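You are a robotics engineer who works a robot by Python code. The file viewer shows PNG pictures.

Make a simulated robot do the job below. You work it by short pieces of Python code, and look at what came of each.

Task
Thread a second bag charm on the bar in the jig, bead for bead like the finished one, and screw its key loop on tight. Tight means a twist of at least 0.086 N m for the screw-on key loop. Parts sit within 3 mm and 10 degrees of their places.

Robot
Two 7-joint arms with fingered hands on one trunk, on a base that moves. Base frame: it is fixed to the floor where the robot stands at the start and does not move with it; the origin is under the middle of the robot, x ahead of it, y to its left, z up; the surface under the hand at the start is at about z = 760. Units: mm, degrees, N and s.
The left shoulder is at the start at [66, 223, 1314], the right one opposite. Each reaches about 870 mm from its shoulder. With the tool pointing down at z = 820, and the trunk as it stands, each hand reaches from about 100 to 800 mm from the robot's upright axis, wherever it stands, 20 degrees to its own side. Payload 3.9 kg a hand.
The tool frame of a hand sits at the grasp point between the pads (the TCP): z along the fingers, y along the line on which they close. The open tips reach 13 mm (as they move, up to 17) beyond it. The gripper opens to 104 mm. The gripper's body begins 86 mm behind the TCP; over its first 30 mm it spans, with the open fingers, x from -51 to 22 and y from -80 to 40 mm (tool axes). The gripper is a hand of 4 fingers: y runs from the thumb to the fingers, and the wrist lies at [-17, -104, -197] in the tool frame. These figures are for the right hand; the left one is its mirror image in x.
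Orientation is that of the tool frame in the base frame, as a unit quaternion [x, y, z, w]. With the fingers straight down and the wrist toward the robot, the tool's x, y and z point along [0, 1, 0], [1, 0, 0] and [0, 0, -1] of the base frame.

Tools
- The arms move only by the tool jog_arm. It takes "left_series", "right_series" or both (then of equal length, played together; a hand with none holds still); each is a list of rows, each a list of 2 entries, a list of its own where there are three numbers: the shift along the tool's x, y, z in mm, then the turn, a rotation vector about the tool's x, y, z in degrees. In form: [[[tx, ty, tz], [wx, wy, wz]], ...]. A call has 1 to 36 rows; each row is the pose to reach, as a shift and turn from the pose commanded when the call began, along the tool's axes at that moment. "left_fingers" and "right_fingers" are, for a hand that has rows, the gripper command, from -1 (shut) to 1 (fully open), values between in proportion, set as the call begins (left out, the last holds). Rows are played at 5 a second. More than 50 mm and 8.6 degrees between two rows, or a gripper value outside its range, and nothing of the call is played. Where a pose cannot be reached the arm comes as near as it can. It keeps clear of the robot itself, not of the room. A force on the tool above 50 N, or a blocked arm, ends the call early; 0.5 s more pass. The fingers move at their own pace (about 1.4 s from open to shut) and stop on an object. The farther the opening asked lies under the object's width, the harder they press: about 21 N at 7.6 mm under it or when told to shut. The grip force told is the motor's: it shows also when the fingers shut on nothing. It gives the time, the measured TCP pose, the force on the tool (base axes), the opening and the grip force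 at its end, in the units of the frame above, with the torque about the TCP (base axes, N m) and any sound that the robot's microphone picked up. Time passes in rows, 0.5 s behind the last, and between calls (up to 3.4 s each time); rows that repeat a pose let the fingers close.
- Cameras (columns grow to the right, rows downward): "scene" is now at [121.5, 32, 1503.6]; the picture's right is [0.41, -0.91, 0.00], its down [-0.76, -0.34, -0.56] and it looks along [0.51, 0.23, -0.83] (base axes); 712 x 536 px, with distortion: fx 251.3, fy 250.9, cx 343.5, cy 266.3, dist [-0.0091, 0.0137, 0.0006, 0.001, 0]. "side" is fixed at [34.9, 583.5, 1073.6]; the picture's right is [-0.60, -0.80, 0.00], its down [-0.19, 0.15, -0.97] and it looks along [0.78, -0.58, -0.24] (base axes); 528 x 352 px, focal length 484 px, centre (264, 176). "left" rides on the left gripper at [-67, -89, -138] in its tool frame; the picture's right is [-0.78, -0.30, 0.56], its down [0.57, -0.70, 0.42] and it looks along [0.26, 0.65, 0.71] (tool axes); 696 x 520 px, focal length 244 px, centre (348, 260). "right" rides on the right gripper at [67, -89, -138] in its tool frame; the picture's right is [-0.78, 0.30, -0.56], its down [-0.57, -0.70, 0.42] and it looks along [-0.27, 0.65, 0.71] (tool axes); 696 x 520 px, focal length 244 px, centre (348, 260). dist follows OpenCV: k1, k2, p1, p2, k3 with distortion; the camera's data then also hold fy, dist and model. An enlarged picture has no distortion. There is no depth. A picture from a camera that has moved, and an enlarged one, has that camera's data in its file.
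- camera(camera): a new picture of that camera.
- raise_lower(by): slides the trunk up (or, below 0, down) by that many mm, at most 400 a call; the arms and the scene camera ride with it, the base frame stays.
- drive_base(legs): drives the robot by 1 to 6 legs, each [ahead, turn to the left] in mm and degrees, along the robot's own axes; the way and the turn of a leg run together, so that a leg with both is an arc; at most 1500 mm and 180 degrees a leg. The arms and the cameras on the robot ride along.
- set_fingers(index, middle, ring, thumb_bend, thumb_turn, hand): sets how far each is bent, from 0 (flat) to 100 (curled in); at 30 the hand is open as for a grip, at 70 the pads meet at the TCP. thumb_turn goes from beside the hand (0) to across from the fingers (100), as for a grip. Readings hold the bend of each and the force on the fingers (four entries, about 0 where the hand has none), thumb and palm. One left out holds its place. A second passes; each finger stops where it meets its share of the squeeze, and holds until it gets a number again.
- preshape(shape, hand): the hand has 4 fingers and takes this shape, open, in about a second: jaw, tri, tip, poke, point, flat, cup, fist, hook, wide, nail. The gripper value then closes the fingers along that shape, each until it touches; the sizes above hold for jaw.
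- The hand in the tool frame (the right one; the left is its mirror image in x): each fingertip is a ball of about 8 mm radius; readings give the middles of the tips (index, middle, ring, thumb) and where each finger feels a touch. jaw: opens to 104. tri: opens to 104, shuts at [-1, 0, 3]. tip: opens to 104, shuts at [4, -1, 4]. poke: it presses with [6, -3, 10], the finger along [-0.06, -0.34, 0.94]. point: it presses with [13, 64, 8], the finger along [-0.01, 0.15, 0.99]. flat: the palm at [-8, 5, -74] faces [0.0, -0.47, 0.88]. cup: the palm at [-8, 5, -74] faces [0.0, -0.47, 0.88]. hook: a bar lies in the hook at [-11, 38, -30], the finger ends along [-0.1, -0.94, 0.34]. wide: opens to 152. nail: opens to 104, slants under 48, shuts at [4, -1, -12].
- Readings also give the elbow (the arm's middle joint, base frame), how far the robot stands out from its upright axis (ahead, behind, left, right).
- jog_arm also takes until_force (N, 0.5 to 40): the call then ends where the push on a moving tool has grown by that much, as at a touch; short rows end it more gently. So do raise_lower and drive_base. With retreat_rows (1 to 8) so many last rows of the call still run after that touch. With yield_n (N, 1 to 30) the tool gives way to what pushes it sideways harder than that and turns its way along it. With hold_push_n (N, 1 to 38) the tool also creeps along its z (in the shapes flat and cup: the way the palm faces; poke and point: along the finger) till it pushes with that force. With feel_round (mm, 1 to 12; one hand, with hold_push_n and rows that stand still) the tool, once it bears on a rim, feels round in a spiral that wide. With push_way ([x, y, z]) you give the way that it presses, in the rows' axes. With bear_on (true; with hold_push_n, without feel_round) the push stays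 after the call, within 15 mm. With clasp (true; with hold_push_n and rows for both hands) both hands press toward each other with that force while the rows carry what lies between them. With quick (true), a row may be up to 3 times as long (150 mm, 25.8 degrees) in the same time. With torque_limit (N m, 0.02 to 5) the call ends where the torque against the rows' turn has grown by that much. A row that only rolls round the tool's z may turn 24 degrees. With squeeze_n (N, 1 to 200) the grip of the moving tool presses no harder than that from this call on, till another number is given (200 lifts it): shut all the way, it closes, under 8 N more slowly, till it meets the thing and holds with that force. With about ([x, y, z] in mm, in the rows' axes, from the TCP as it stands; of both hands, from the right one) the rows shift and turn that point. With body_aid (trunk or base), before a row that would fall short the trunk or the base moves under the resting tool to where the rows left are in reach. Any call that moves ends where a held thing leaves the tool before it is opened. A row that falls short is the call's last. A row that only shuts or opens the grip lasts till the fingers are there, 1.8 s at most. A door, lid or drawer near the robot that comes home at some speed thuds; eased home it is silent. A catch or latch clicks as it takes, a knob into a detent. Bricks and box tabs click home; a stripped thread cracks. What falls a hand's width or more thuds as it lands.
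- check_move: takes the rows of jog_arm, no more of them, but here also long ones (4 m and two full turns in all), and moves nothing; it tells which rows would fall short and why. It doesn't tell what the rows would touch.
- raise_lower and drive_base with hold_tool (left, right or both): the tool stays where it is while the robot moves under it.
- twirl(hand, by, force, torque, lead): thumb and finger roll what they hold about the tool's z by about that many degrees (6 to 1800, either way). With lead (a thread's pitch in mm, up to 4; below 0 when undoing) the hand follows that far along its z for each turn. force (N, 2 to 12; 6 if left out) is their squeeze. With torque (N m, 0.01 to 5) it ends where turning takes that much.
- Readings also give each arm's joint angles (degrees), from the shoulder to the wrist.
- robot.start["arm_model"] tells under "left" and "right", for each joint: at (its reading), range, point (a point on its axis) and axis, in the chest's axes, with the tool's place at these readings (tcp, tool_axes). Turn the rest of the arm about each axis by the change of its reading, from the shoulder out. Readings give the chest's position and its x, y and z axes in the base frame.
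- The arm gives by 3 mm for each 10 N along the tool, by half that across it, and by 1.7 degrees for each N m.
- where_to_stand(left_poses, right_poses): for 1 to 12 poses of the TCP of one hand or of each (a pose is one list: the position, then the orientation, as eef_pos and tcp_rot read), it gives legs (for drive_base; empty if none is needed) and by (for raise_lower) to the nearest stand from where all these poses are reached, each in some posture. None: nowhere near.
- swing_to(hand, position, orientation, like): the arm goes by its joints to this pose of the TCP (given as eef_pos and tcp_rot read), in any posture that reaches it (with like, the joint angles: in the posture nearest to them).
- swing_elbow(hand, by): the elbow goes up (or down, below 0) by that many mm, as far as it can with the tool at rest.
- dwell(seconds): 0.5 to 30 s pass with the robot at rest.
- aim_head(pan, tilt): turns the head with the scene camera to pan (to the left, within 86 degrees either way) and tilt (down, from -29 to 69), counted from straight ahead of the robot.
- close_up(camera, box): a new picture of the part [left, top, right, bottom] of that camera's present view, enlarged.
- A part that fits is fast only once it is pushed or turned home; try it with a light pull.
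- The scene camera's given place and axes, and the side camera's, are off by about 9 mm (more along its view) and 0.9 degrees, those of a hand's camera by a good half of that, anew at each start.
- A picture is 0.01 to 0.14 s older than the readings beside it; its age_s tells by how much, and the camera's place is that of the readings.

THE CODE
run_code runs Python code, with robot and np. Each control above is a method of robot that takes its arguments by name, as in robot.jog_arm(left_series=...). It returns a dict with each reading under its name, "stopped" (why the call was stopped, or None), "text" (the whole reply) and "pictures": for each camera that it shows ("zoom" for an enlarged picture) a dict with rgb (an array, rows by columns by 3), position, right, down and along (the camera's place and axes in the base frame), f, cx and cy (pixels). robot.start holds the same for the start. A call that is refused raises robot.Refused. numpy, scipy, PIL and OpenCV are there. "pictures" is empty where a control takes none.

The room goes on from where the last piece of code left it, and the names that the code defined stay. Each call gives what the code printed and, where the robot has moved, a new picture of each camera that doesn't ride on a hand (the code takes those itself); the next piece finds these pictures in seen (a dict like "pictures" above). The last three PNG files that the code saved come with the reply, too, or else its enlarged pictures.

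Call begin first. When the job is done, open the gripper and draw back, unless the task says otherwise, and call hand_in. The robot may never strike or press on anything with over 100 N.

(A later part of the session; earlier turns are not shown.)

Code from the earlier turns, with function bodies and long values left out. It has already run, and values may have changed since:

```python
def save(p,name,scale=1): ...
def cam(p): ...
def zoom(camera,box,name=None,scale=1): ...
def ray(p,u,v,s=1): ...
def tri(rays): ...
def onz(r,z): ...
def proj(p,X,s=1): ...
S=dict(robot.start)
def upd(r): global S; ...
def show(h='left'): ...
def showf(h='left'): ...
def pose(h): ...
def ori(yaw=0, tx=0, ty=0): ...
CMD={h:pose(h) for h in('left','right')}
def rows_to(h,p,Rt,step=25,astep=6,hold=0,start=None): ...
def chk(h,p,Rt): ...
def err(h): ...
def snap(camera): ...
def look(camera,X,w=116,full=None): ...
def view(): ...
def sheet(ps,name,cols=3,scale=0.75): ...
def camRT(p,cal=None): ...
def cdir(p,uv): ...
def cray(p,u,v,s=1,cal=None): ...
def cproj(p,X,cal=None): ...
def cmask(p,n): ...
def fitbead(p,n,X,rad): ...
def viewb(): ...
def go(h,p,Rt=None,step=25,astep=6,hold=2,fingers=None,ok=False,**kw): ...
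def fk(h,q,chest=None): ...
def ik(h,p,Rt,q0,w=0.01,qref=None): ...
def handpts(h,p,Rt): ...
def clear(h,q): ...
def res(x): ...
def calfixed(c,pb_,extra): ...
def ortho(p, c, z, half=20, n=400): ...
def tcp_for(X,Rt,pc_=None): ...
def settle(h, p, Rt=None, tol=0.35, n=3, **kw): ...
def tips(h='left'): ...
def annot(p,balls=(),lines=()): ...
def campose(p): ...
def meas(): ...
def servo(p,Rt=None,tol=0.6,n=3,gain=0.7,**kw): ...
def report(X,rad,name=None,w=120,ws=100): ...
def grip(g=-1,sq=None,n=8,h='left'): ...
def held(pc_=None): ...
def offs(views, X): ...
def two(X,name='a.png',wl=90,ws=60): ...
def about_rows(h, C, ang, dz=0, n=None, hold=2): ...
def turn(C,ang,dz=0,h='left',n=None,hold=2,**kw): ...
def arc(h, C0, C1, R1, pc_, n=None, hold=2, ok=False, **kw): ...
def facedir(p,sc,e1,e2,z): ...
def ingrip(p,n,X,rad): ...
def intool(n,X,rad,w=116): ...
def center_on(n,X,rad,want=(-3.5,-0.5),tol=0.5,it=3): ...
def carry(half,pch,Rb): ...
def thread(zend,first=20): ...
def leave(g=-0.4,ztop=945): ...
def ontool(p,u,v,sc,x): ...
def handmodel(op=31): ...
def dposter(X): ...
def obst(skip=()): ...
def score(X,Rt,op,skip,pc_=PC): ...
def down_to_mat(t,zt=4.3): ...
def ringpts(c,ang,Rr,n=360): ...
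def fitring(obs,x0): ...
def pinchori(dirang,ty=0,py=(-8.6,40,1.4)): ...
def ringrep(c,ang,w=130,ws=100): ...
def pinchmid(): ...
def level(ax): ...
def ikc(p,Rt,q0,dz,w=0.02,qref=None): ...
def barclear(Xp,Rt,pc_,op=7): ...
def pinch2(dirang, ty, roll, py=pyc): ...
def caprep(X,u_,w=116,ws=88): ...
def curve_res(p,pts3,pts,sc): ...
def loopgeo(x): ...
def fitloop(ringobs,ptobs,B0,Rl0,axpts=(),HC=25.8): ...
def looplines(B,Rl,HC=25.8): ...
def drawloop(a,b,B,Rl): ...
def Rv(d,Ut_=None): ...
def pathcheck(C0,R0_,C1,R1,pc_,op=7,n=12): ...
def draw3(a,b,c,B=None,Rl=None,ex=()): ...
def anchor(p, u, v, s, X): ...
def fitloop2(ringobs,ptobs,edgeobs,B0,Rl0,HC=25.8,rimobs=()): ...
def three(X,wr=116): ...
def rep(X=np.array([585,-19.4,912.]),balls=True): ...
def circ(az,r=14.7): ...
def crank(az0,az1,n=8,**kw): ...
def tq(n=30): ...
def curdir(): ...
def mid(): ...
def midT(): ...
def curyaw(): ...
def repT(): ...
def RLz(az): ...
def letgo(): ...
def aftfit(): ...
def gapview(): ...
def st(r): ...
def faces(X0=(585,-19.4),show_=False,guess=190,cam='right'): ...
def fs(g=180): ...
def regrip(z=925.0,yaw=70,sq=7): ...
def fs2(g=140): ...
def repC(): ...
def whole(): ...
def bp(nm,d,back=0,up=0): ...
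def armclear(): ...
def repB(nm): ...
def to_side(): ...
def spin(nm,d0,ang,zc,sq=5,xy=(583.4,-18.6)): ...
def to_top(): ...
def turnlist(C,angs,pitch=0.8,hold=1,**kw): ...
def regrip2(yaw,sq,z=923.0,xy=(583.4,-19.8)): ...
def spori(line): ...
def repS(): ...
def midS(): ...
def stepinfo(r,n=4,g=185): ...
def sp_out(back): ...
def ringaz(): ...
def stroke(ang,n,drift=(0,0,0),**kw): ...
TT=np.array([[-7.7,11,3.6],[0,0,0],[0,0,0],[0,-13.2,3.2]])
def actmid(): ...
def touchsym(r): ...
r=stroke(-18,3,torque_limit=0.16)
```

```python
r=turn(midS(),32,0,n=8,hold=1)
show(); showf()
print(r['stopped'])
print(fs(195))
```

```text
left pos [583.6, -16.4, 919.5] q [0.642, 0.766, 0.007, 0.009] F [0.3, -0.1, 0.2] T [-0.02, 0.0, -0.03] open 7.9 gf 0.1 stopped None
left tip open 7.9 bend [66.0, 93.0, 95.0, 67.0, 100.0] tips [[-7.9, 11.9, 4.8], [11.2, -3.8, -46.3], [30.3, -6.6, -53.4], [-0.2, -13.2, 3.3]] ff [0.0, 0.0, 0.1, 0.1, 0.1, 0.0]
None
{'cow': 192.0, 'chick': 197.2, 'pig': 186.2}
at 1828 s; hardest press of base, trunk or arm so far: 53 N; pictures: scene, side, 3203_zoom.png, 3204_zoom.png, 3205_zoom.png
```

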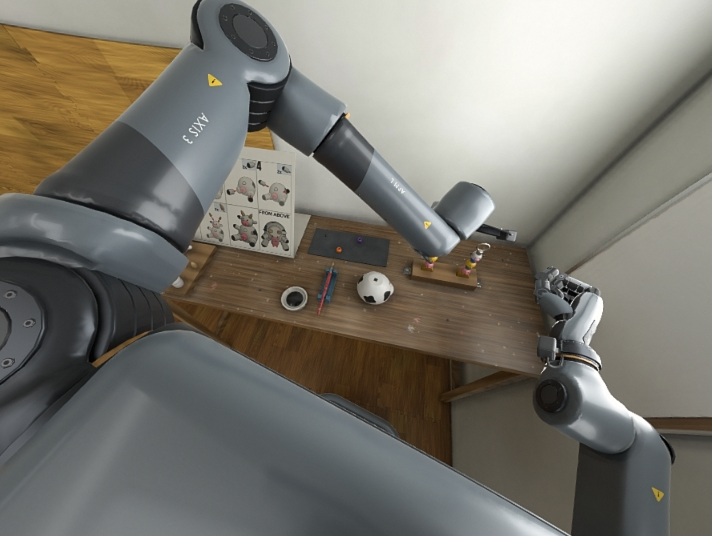

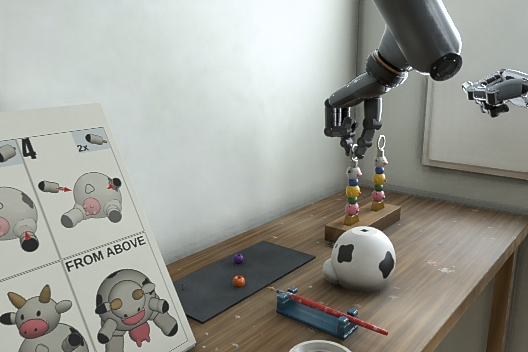

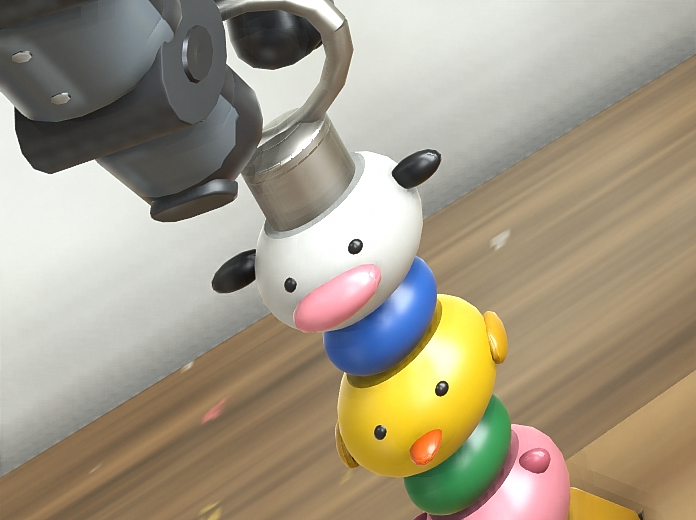

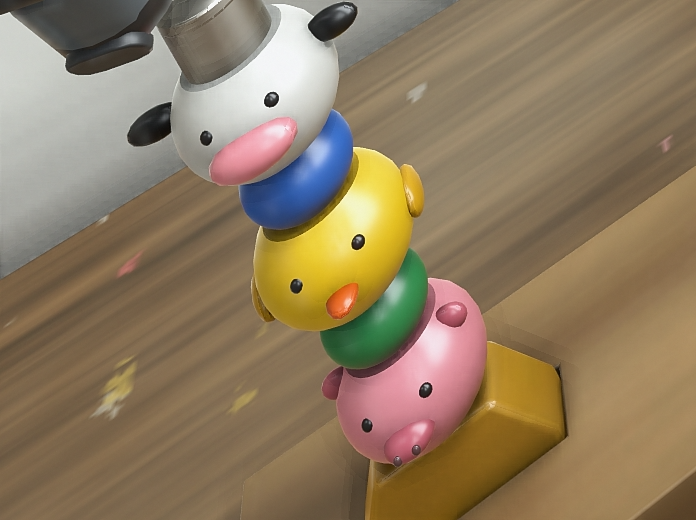

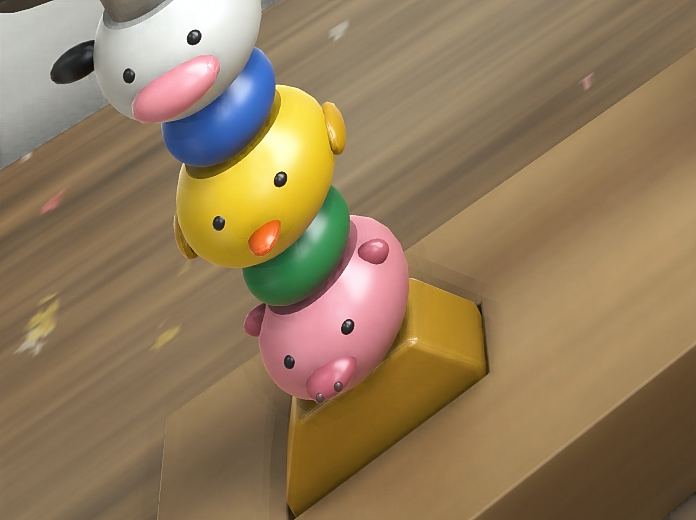

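```python
r=grip(-0.68,200,4); show(); showf()
r=go('left',CMD['left'][0]+[0,0,36],step=4,hold=1,until_force=1.5,ok=True)
show(); showf()
print(fs(195))
```

```text
left pos [583.4, -16.6, 919.6] q [0.643, 0.766, 0.008, 0.008] F [0.0, -0.1, -0.4] T [0.04, 0.02, 0.01] open 16.0 gf 0.1 stopped None
left tip open 16.0 bend [64.0, 93.0, 95.0, 64.0, 100.0] tips [[-7.2, 15.3, 3.9], [11.2, -3.8, -46.3], [30.3, -6.6, -53.4], [-0.1, -17.8, 2.6]] ff [0.0, 0.0, 0.0, 0.0, 0.1, 0.1]
left pos [584.2, -18.4, 954.6] q [0.643, 0.766, 0.007, 0.009] F [0.0, 0.0, -0.2] T [-0.02, -0.03, 0.02] open 16.0 gf 0.1 stopped None
left tip open 16.0 bend [64.0, 93.0, 95.0, 64.0, 100.0] tips [[-7.2, 15.3, 3.9], [11.2, -3.8, -46.3], [30.3, -6.6, -53.4], [-0.1, -17.8, 2.6]] ff [0.1, 0.1, 0.0, 0.0, 0.0, 0.0]
{'cow': 192.0, 'chick': 197.2, 'pig': 186.3}
at 1831 s; hardest press of base, trunk or arm so far: 53 N; pictures: scene, side, 3210_zoom.png, 3211_zoom.png, 3212_zoom.png
```

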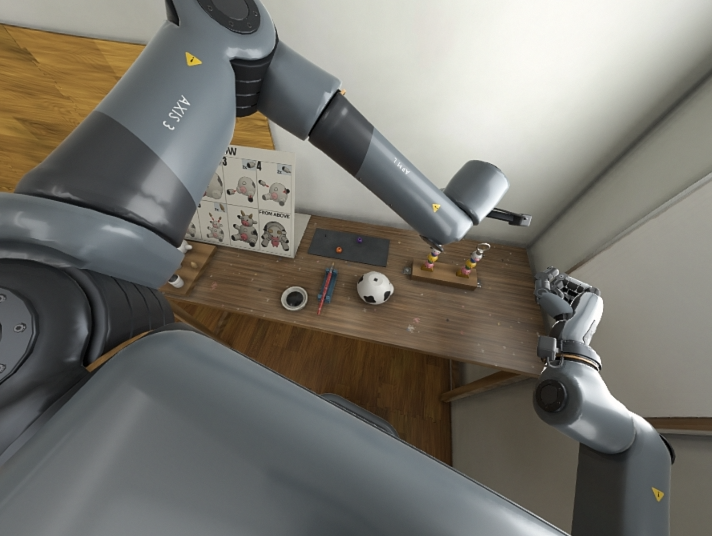

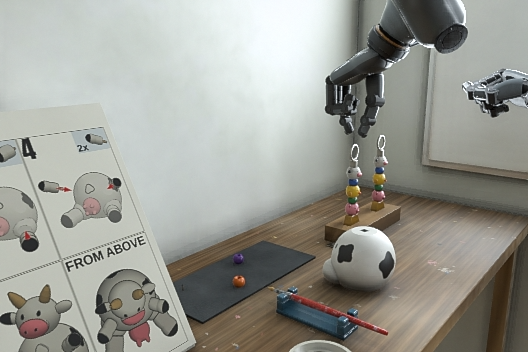

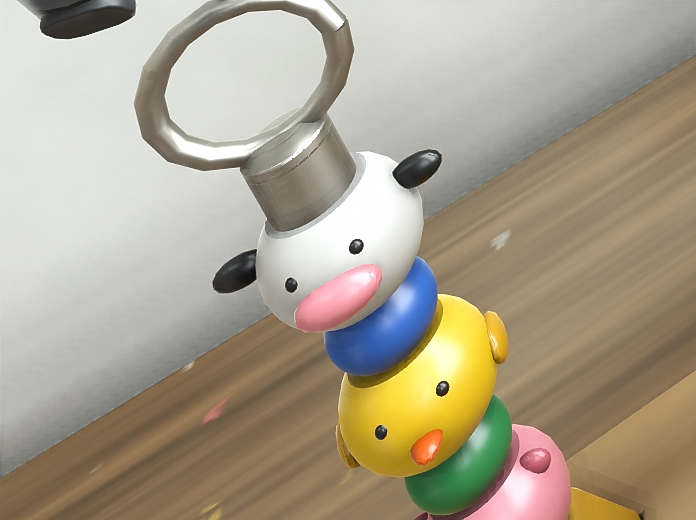

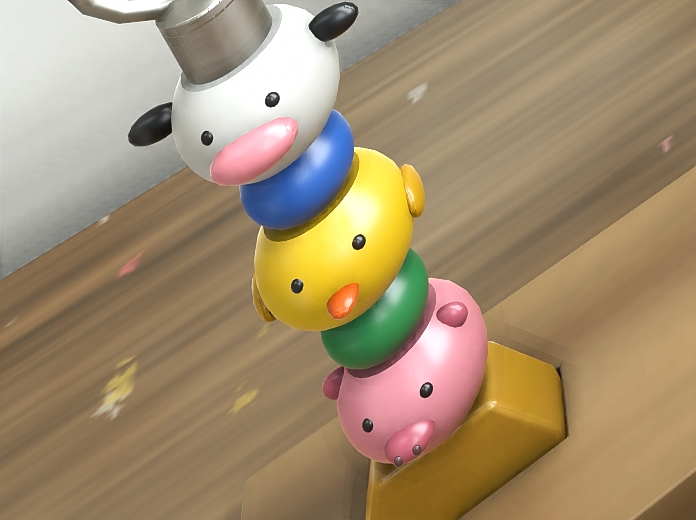

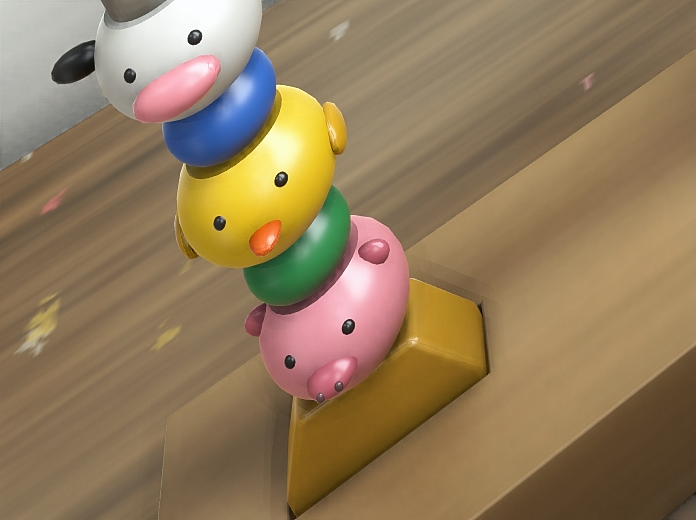

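```python
r=go('left',CMD['left'][0]+[0,0,35],step=8,hold=1,until_force=3)
print(armclear())
p=CMD['left'][0]+[-70,70,10]
rows=rows_to('left',p,CMD['left'][1],15,6,1)
print(robot.check_move(left_series=rows)['text'])
show()
```

```text
elbow [ 354.2  279.  1324.4] wrist [ 473.  -21. 1186.] poster 339 ball 301 q [106.4, 40.8, -107.5, 110.7, 60.5, -66.4, 112.9]
None
every row is in reach
left fingertips at the last pose, as now bent (base frame): [[531.0, 47.0, 997.0], [507.0, 63.0, 1046.0], [501.0, 81.0, 1054.0], [498.0, 49.0, 997.0]]
left pos [583.1, -18.9, 991.7] q [0.643, 0.766, 0.008, 0.008] F [0.7, -0.8, 0.4] T [-0.02, 0.01, -0.01] open 16.0 gf 0.1 stopped None
at 1833 s; hardest press of base, trunk or arm so far: 53 N; pictures: scene, side
```

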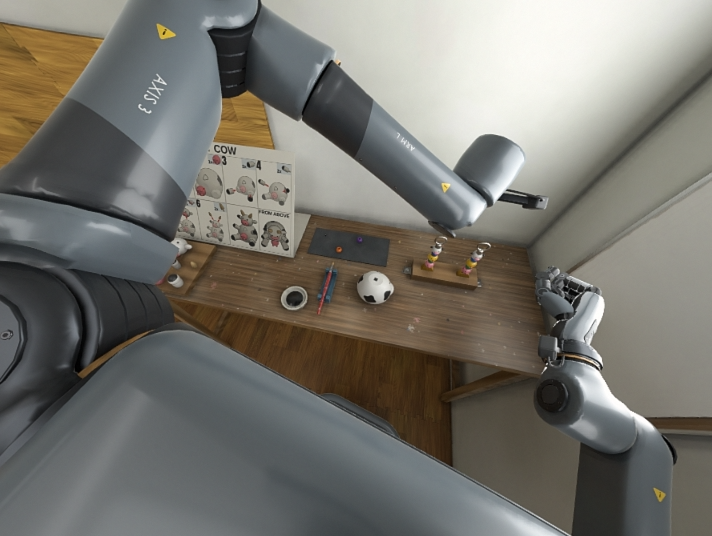

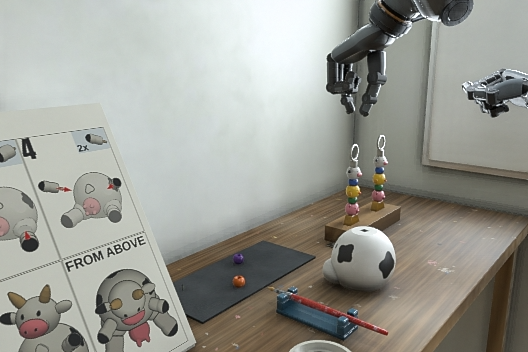

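```python
r=go('left',p,step=12,hold=1,until_force=4)
armclear()
r=grip(1,200,8); show(); showf()
z=robot.close_up(camera='side',box=[315,125,415,245])
z=robot.close_up(camera='scene',box=[400,225,510,300])
```

```text
elbow [ 319.   359.8 1343.1] wrist [ 406.   51. 1193.] poster 338 ball 296 q [108.6, 57.8, -111.8, 132.3, 53.7, -68.6, 117.8]
left pos [515.6, 52.1, 998.4] q [0.643, 0.765, 0.007, 0.009] F [-0.6, 0.3, -0.2] T [-0.01, 0.02, -0.02] open 97.5 gf 0.0 stopped None
left tip open 97.5 bend [31.0, 93.0, 95.0, 35.0, 98.0] tips [[-11.7, 57.9, 2.6], [11.2, -3.8, -46.3], [30.3, -6.6, -53.4], [0.6, -60.3, 0.7]] ff [0.0, 0.0, 0.0, 0.0, 0.0, 0.0]
at 1844 s; hardest press of base, trunk or arm so far: 53 N; pictures: scene, side, 3219_zoom.png, 3220_zoom.png
```

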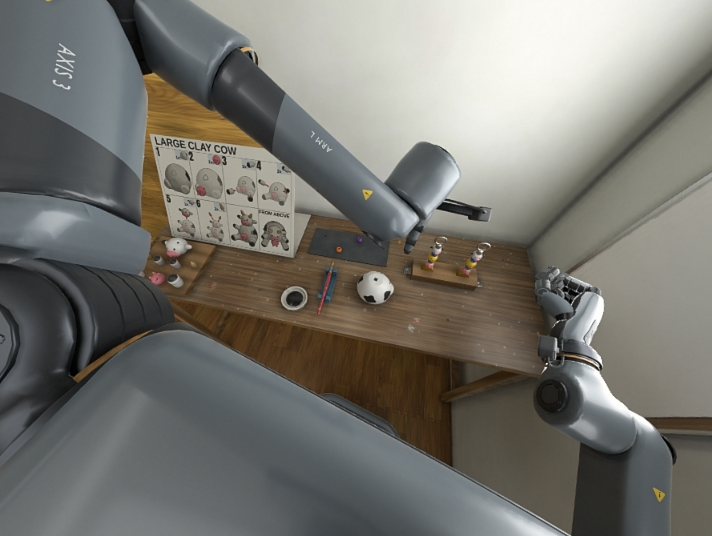

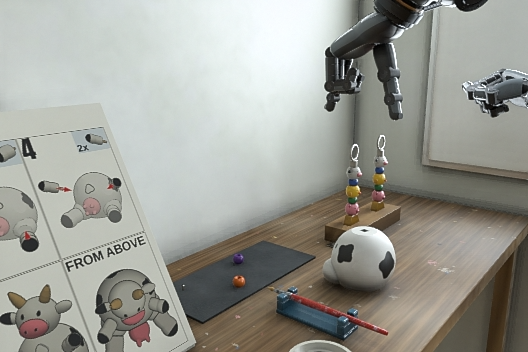

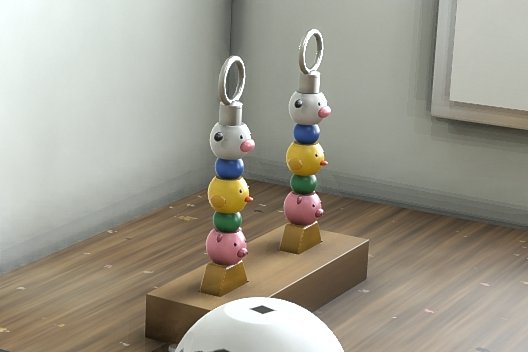

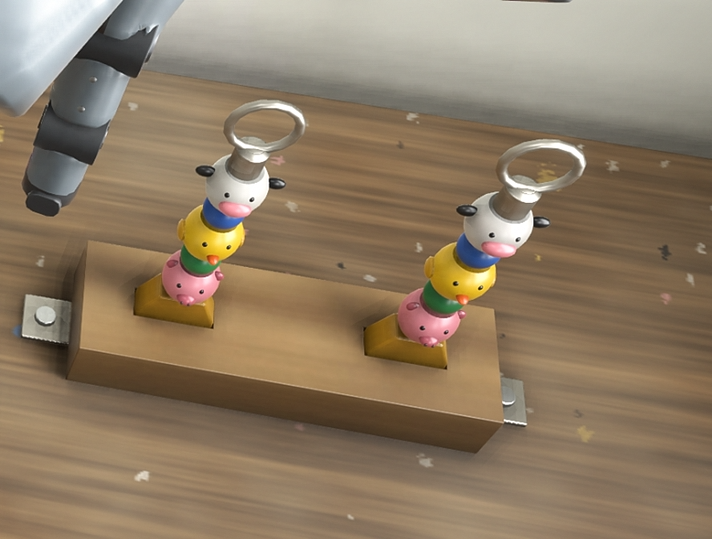

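```python
r=upd(robot.dwell(seconds=5))
print(fs(195))
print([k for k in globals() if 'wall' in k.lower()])
pr,rr=pose('right'); print(pr, rr.as_matrix().round(2))
for nm,box in (('fist',([-51,-52,-129],[29,42,-10])),('jaw',([-51,-69,-129],[25,75,12]))):
    import itertools
    Cn=np.array([pr+rr.apply(c) for c in itertools.product(*zip(*box))]); print(nm,Cn.min(0).round(0),Cn.max(0).round(0))
print(S['right_elbow'])
print(r['text'])
whole()
```

```text
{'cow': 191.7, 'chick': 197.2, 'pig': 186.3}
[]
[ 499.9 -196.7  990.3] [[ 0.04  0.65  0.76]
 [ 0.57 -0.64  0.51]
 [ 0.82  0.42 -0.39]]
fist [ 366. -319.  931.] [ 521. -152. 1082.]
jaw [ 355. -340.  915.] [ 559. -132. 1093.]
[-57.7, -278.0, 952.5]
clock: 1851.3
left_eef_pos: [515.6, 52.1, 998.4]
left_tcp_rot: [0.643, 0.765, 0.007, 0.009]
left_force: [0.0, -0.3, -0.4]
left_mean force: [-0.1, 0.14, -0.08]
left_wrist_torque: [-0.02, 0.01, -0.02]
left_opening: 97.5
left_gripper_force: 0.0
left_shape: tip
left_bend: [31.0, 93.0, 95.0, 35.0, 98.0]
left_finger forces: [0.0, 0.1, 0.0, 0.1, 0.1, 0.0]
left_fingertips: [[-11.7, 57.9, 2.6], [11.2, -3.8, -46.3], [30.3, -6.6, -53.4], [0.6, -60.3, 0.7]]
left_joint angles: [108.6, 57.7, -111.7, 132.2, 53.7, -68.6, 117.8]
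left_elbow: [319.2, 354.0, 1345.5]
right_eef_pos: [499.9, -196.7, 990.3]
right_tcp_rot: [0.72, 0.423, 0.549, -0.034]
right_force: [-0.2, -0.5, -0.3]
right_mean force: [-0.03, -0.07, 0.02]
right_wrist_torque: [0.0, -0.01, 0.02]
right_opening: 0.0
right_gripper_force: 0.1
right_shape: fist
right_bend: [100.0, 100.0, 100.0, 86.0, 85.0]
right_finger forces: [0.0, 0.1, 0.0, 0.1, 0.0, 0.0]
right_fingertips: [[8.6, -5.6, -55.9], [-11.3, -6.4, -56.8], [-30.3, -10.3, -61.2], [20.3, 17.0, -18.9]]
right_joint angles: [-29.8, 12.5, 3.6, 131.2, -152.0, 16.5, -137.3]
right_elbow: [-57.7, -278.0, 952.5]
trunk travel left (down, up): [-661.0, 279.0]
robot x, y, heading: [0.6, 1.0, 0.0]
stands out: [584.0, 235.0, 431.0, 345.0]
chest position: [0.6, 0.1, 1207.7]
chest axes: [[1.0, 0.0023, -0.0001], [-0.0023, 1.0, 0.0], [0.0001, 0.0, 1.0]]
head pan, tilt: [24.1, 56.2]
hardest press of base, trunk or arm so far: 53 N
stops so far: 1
at 1852 s; hardest press of base, trunk or arm so far: 53 N; pictures: scene, side, a.png, b.png, c.png
```

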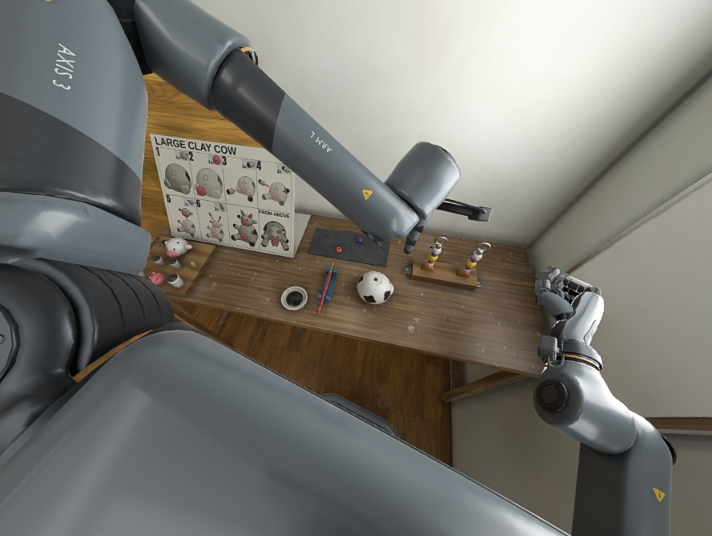

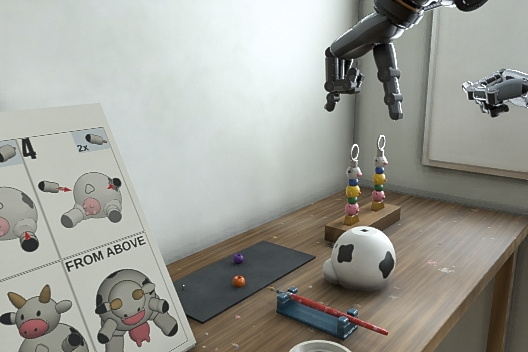

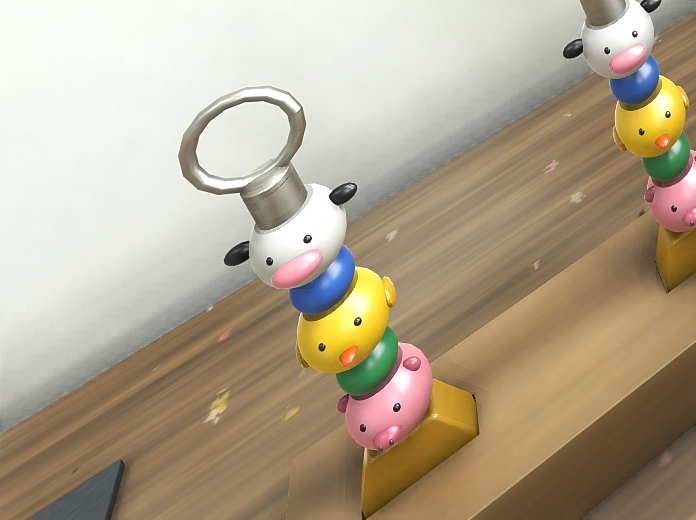

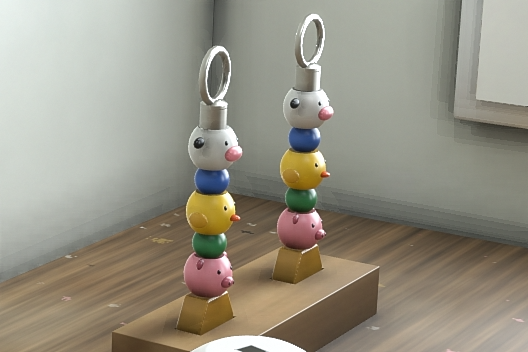

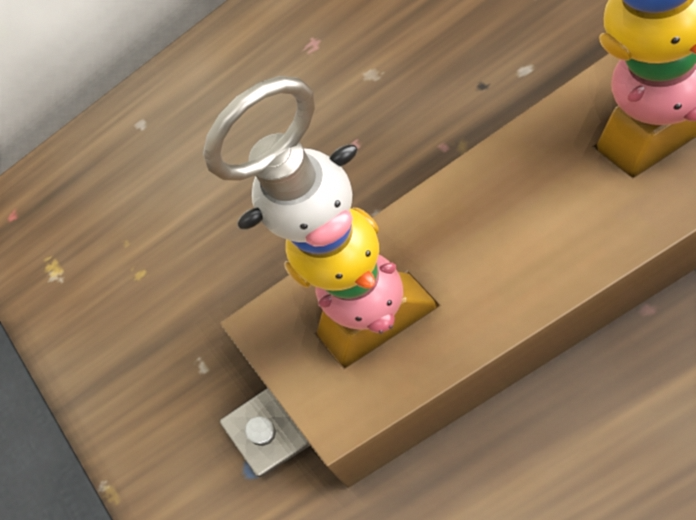

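Request:
hand_in()

```text
Handed in.
```

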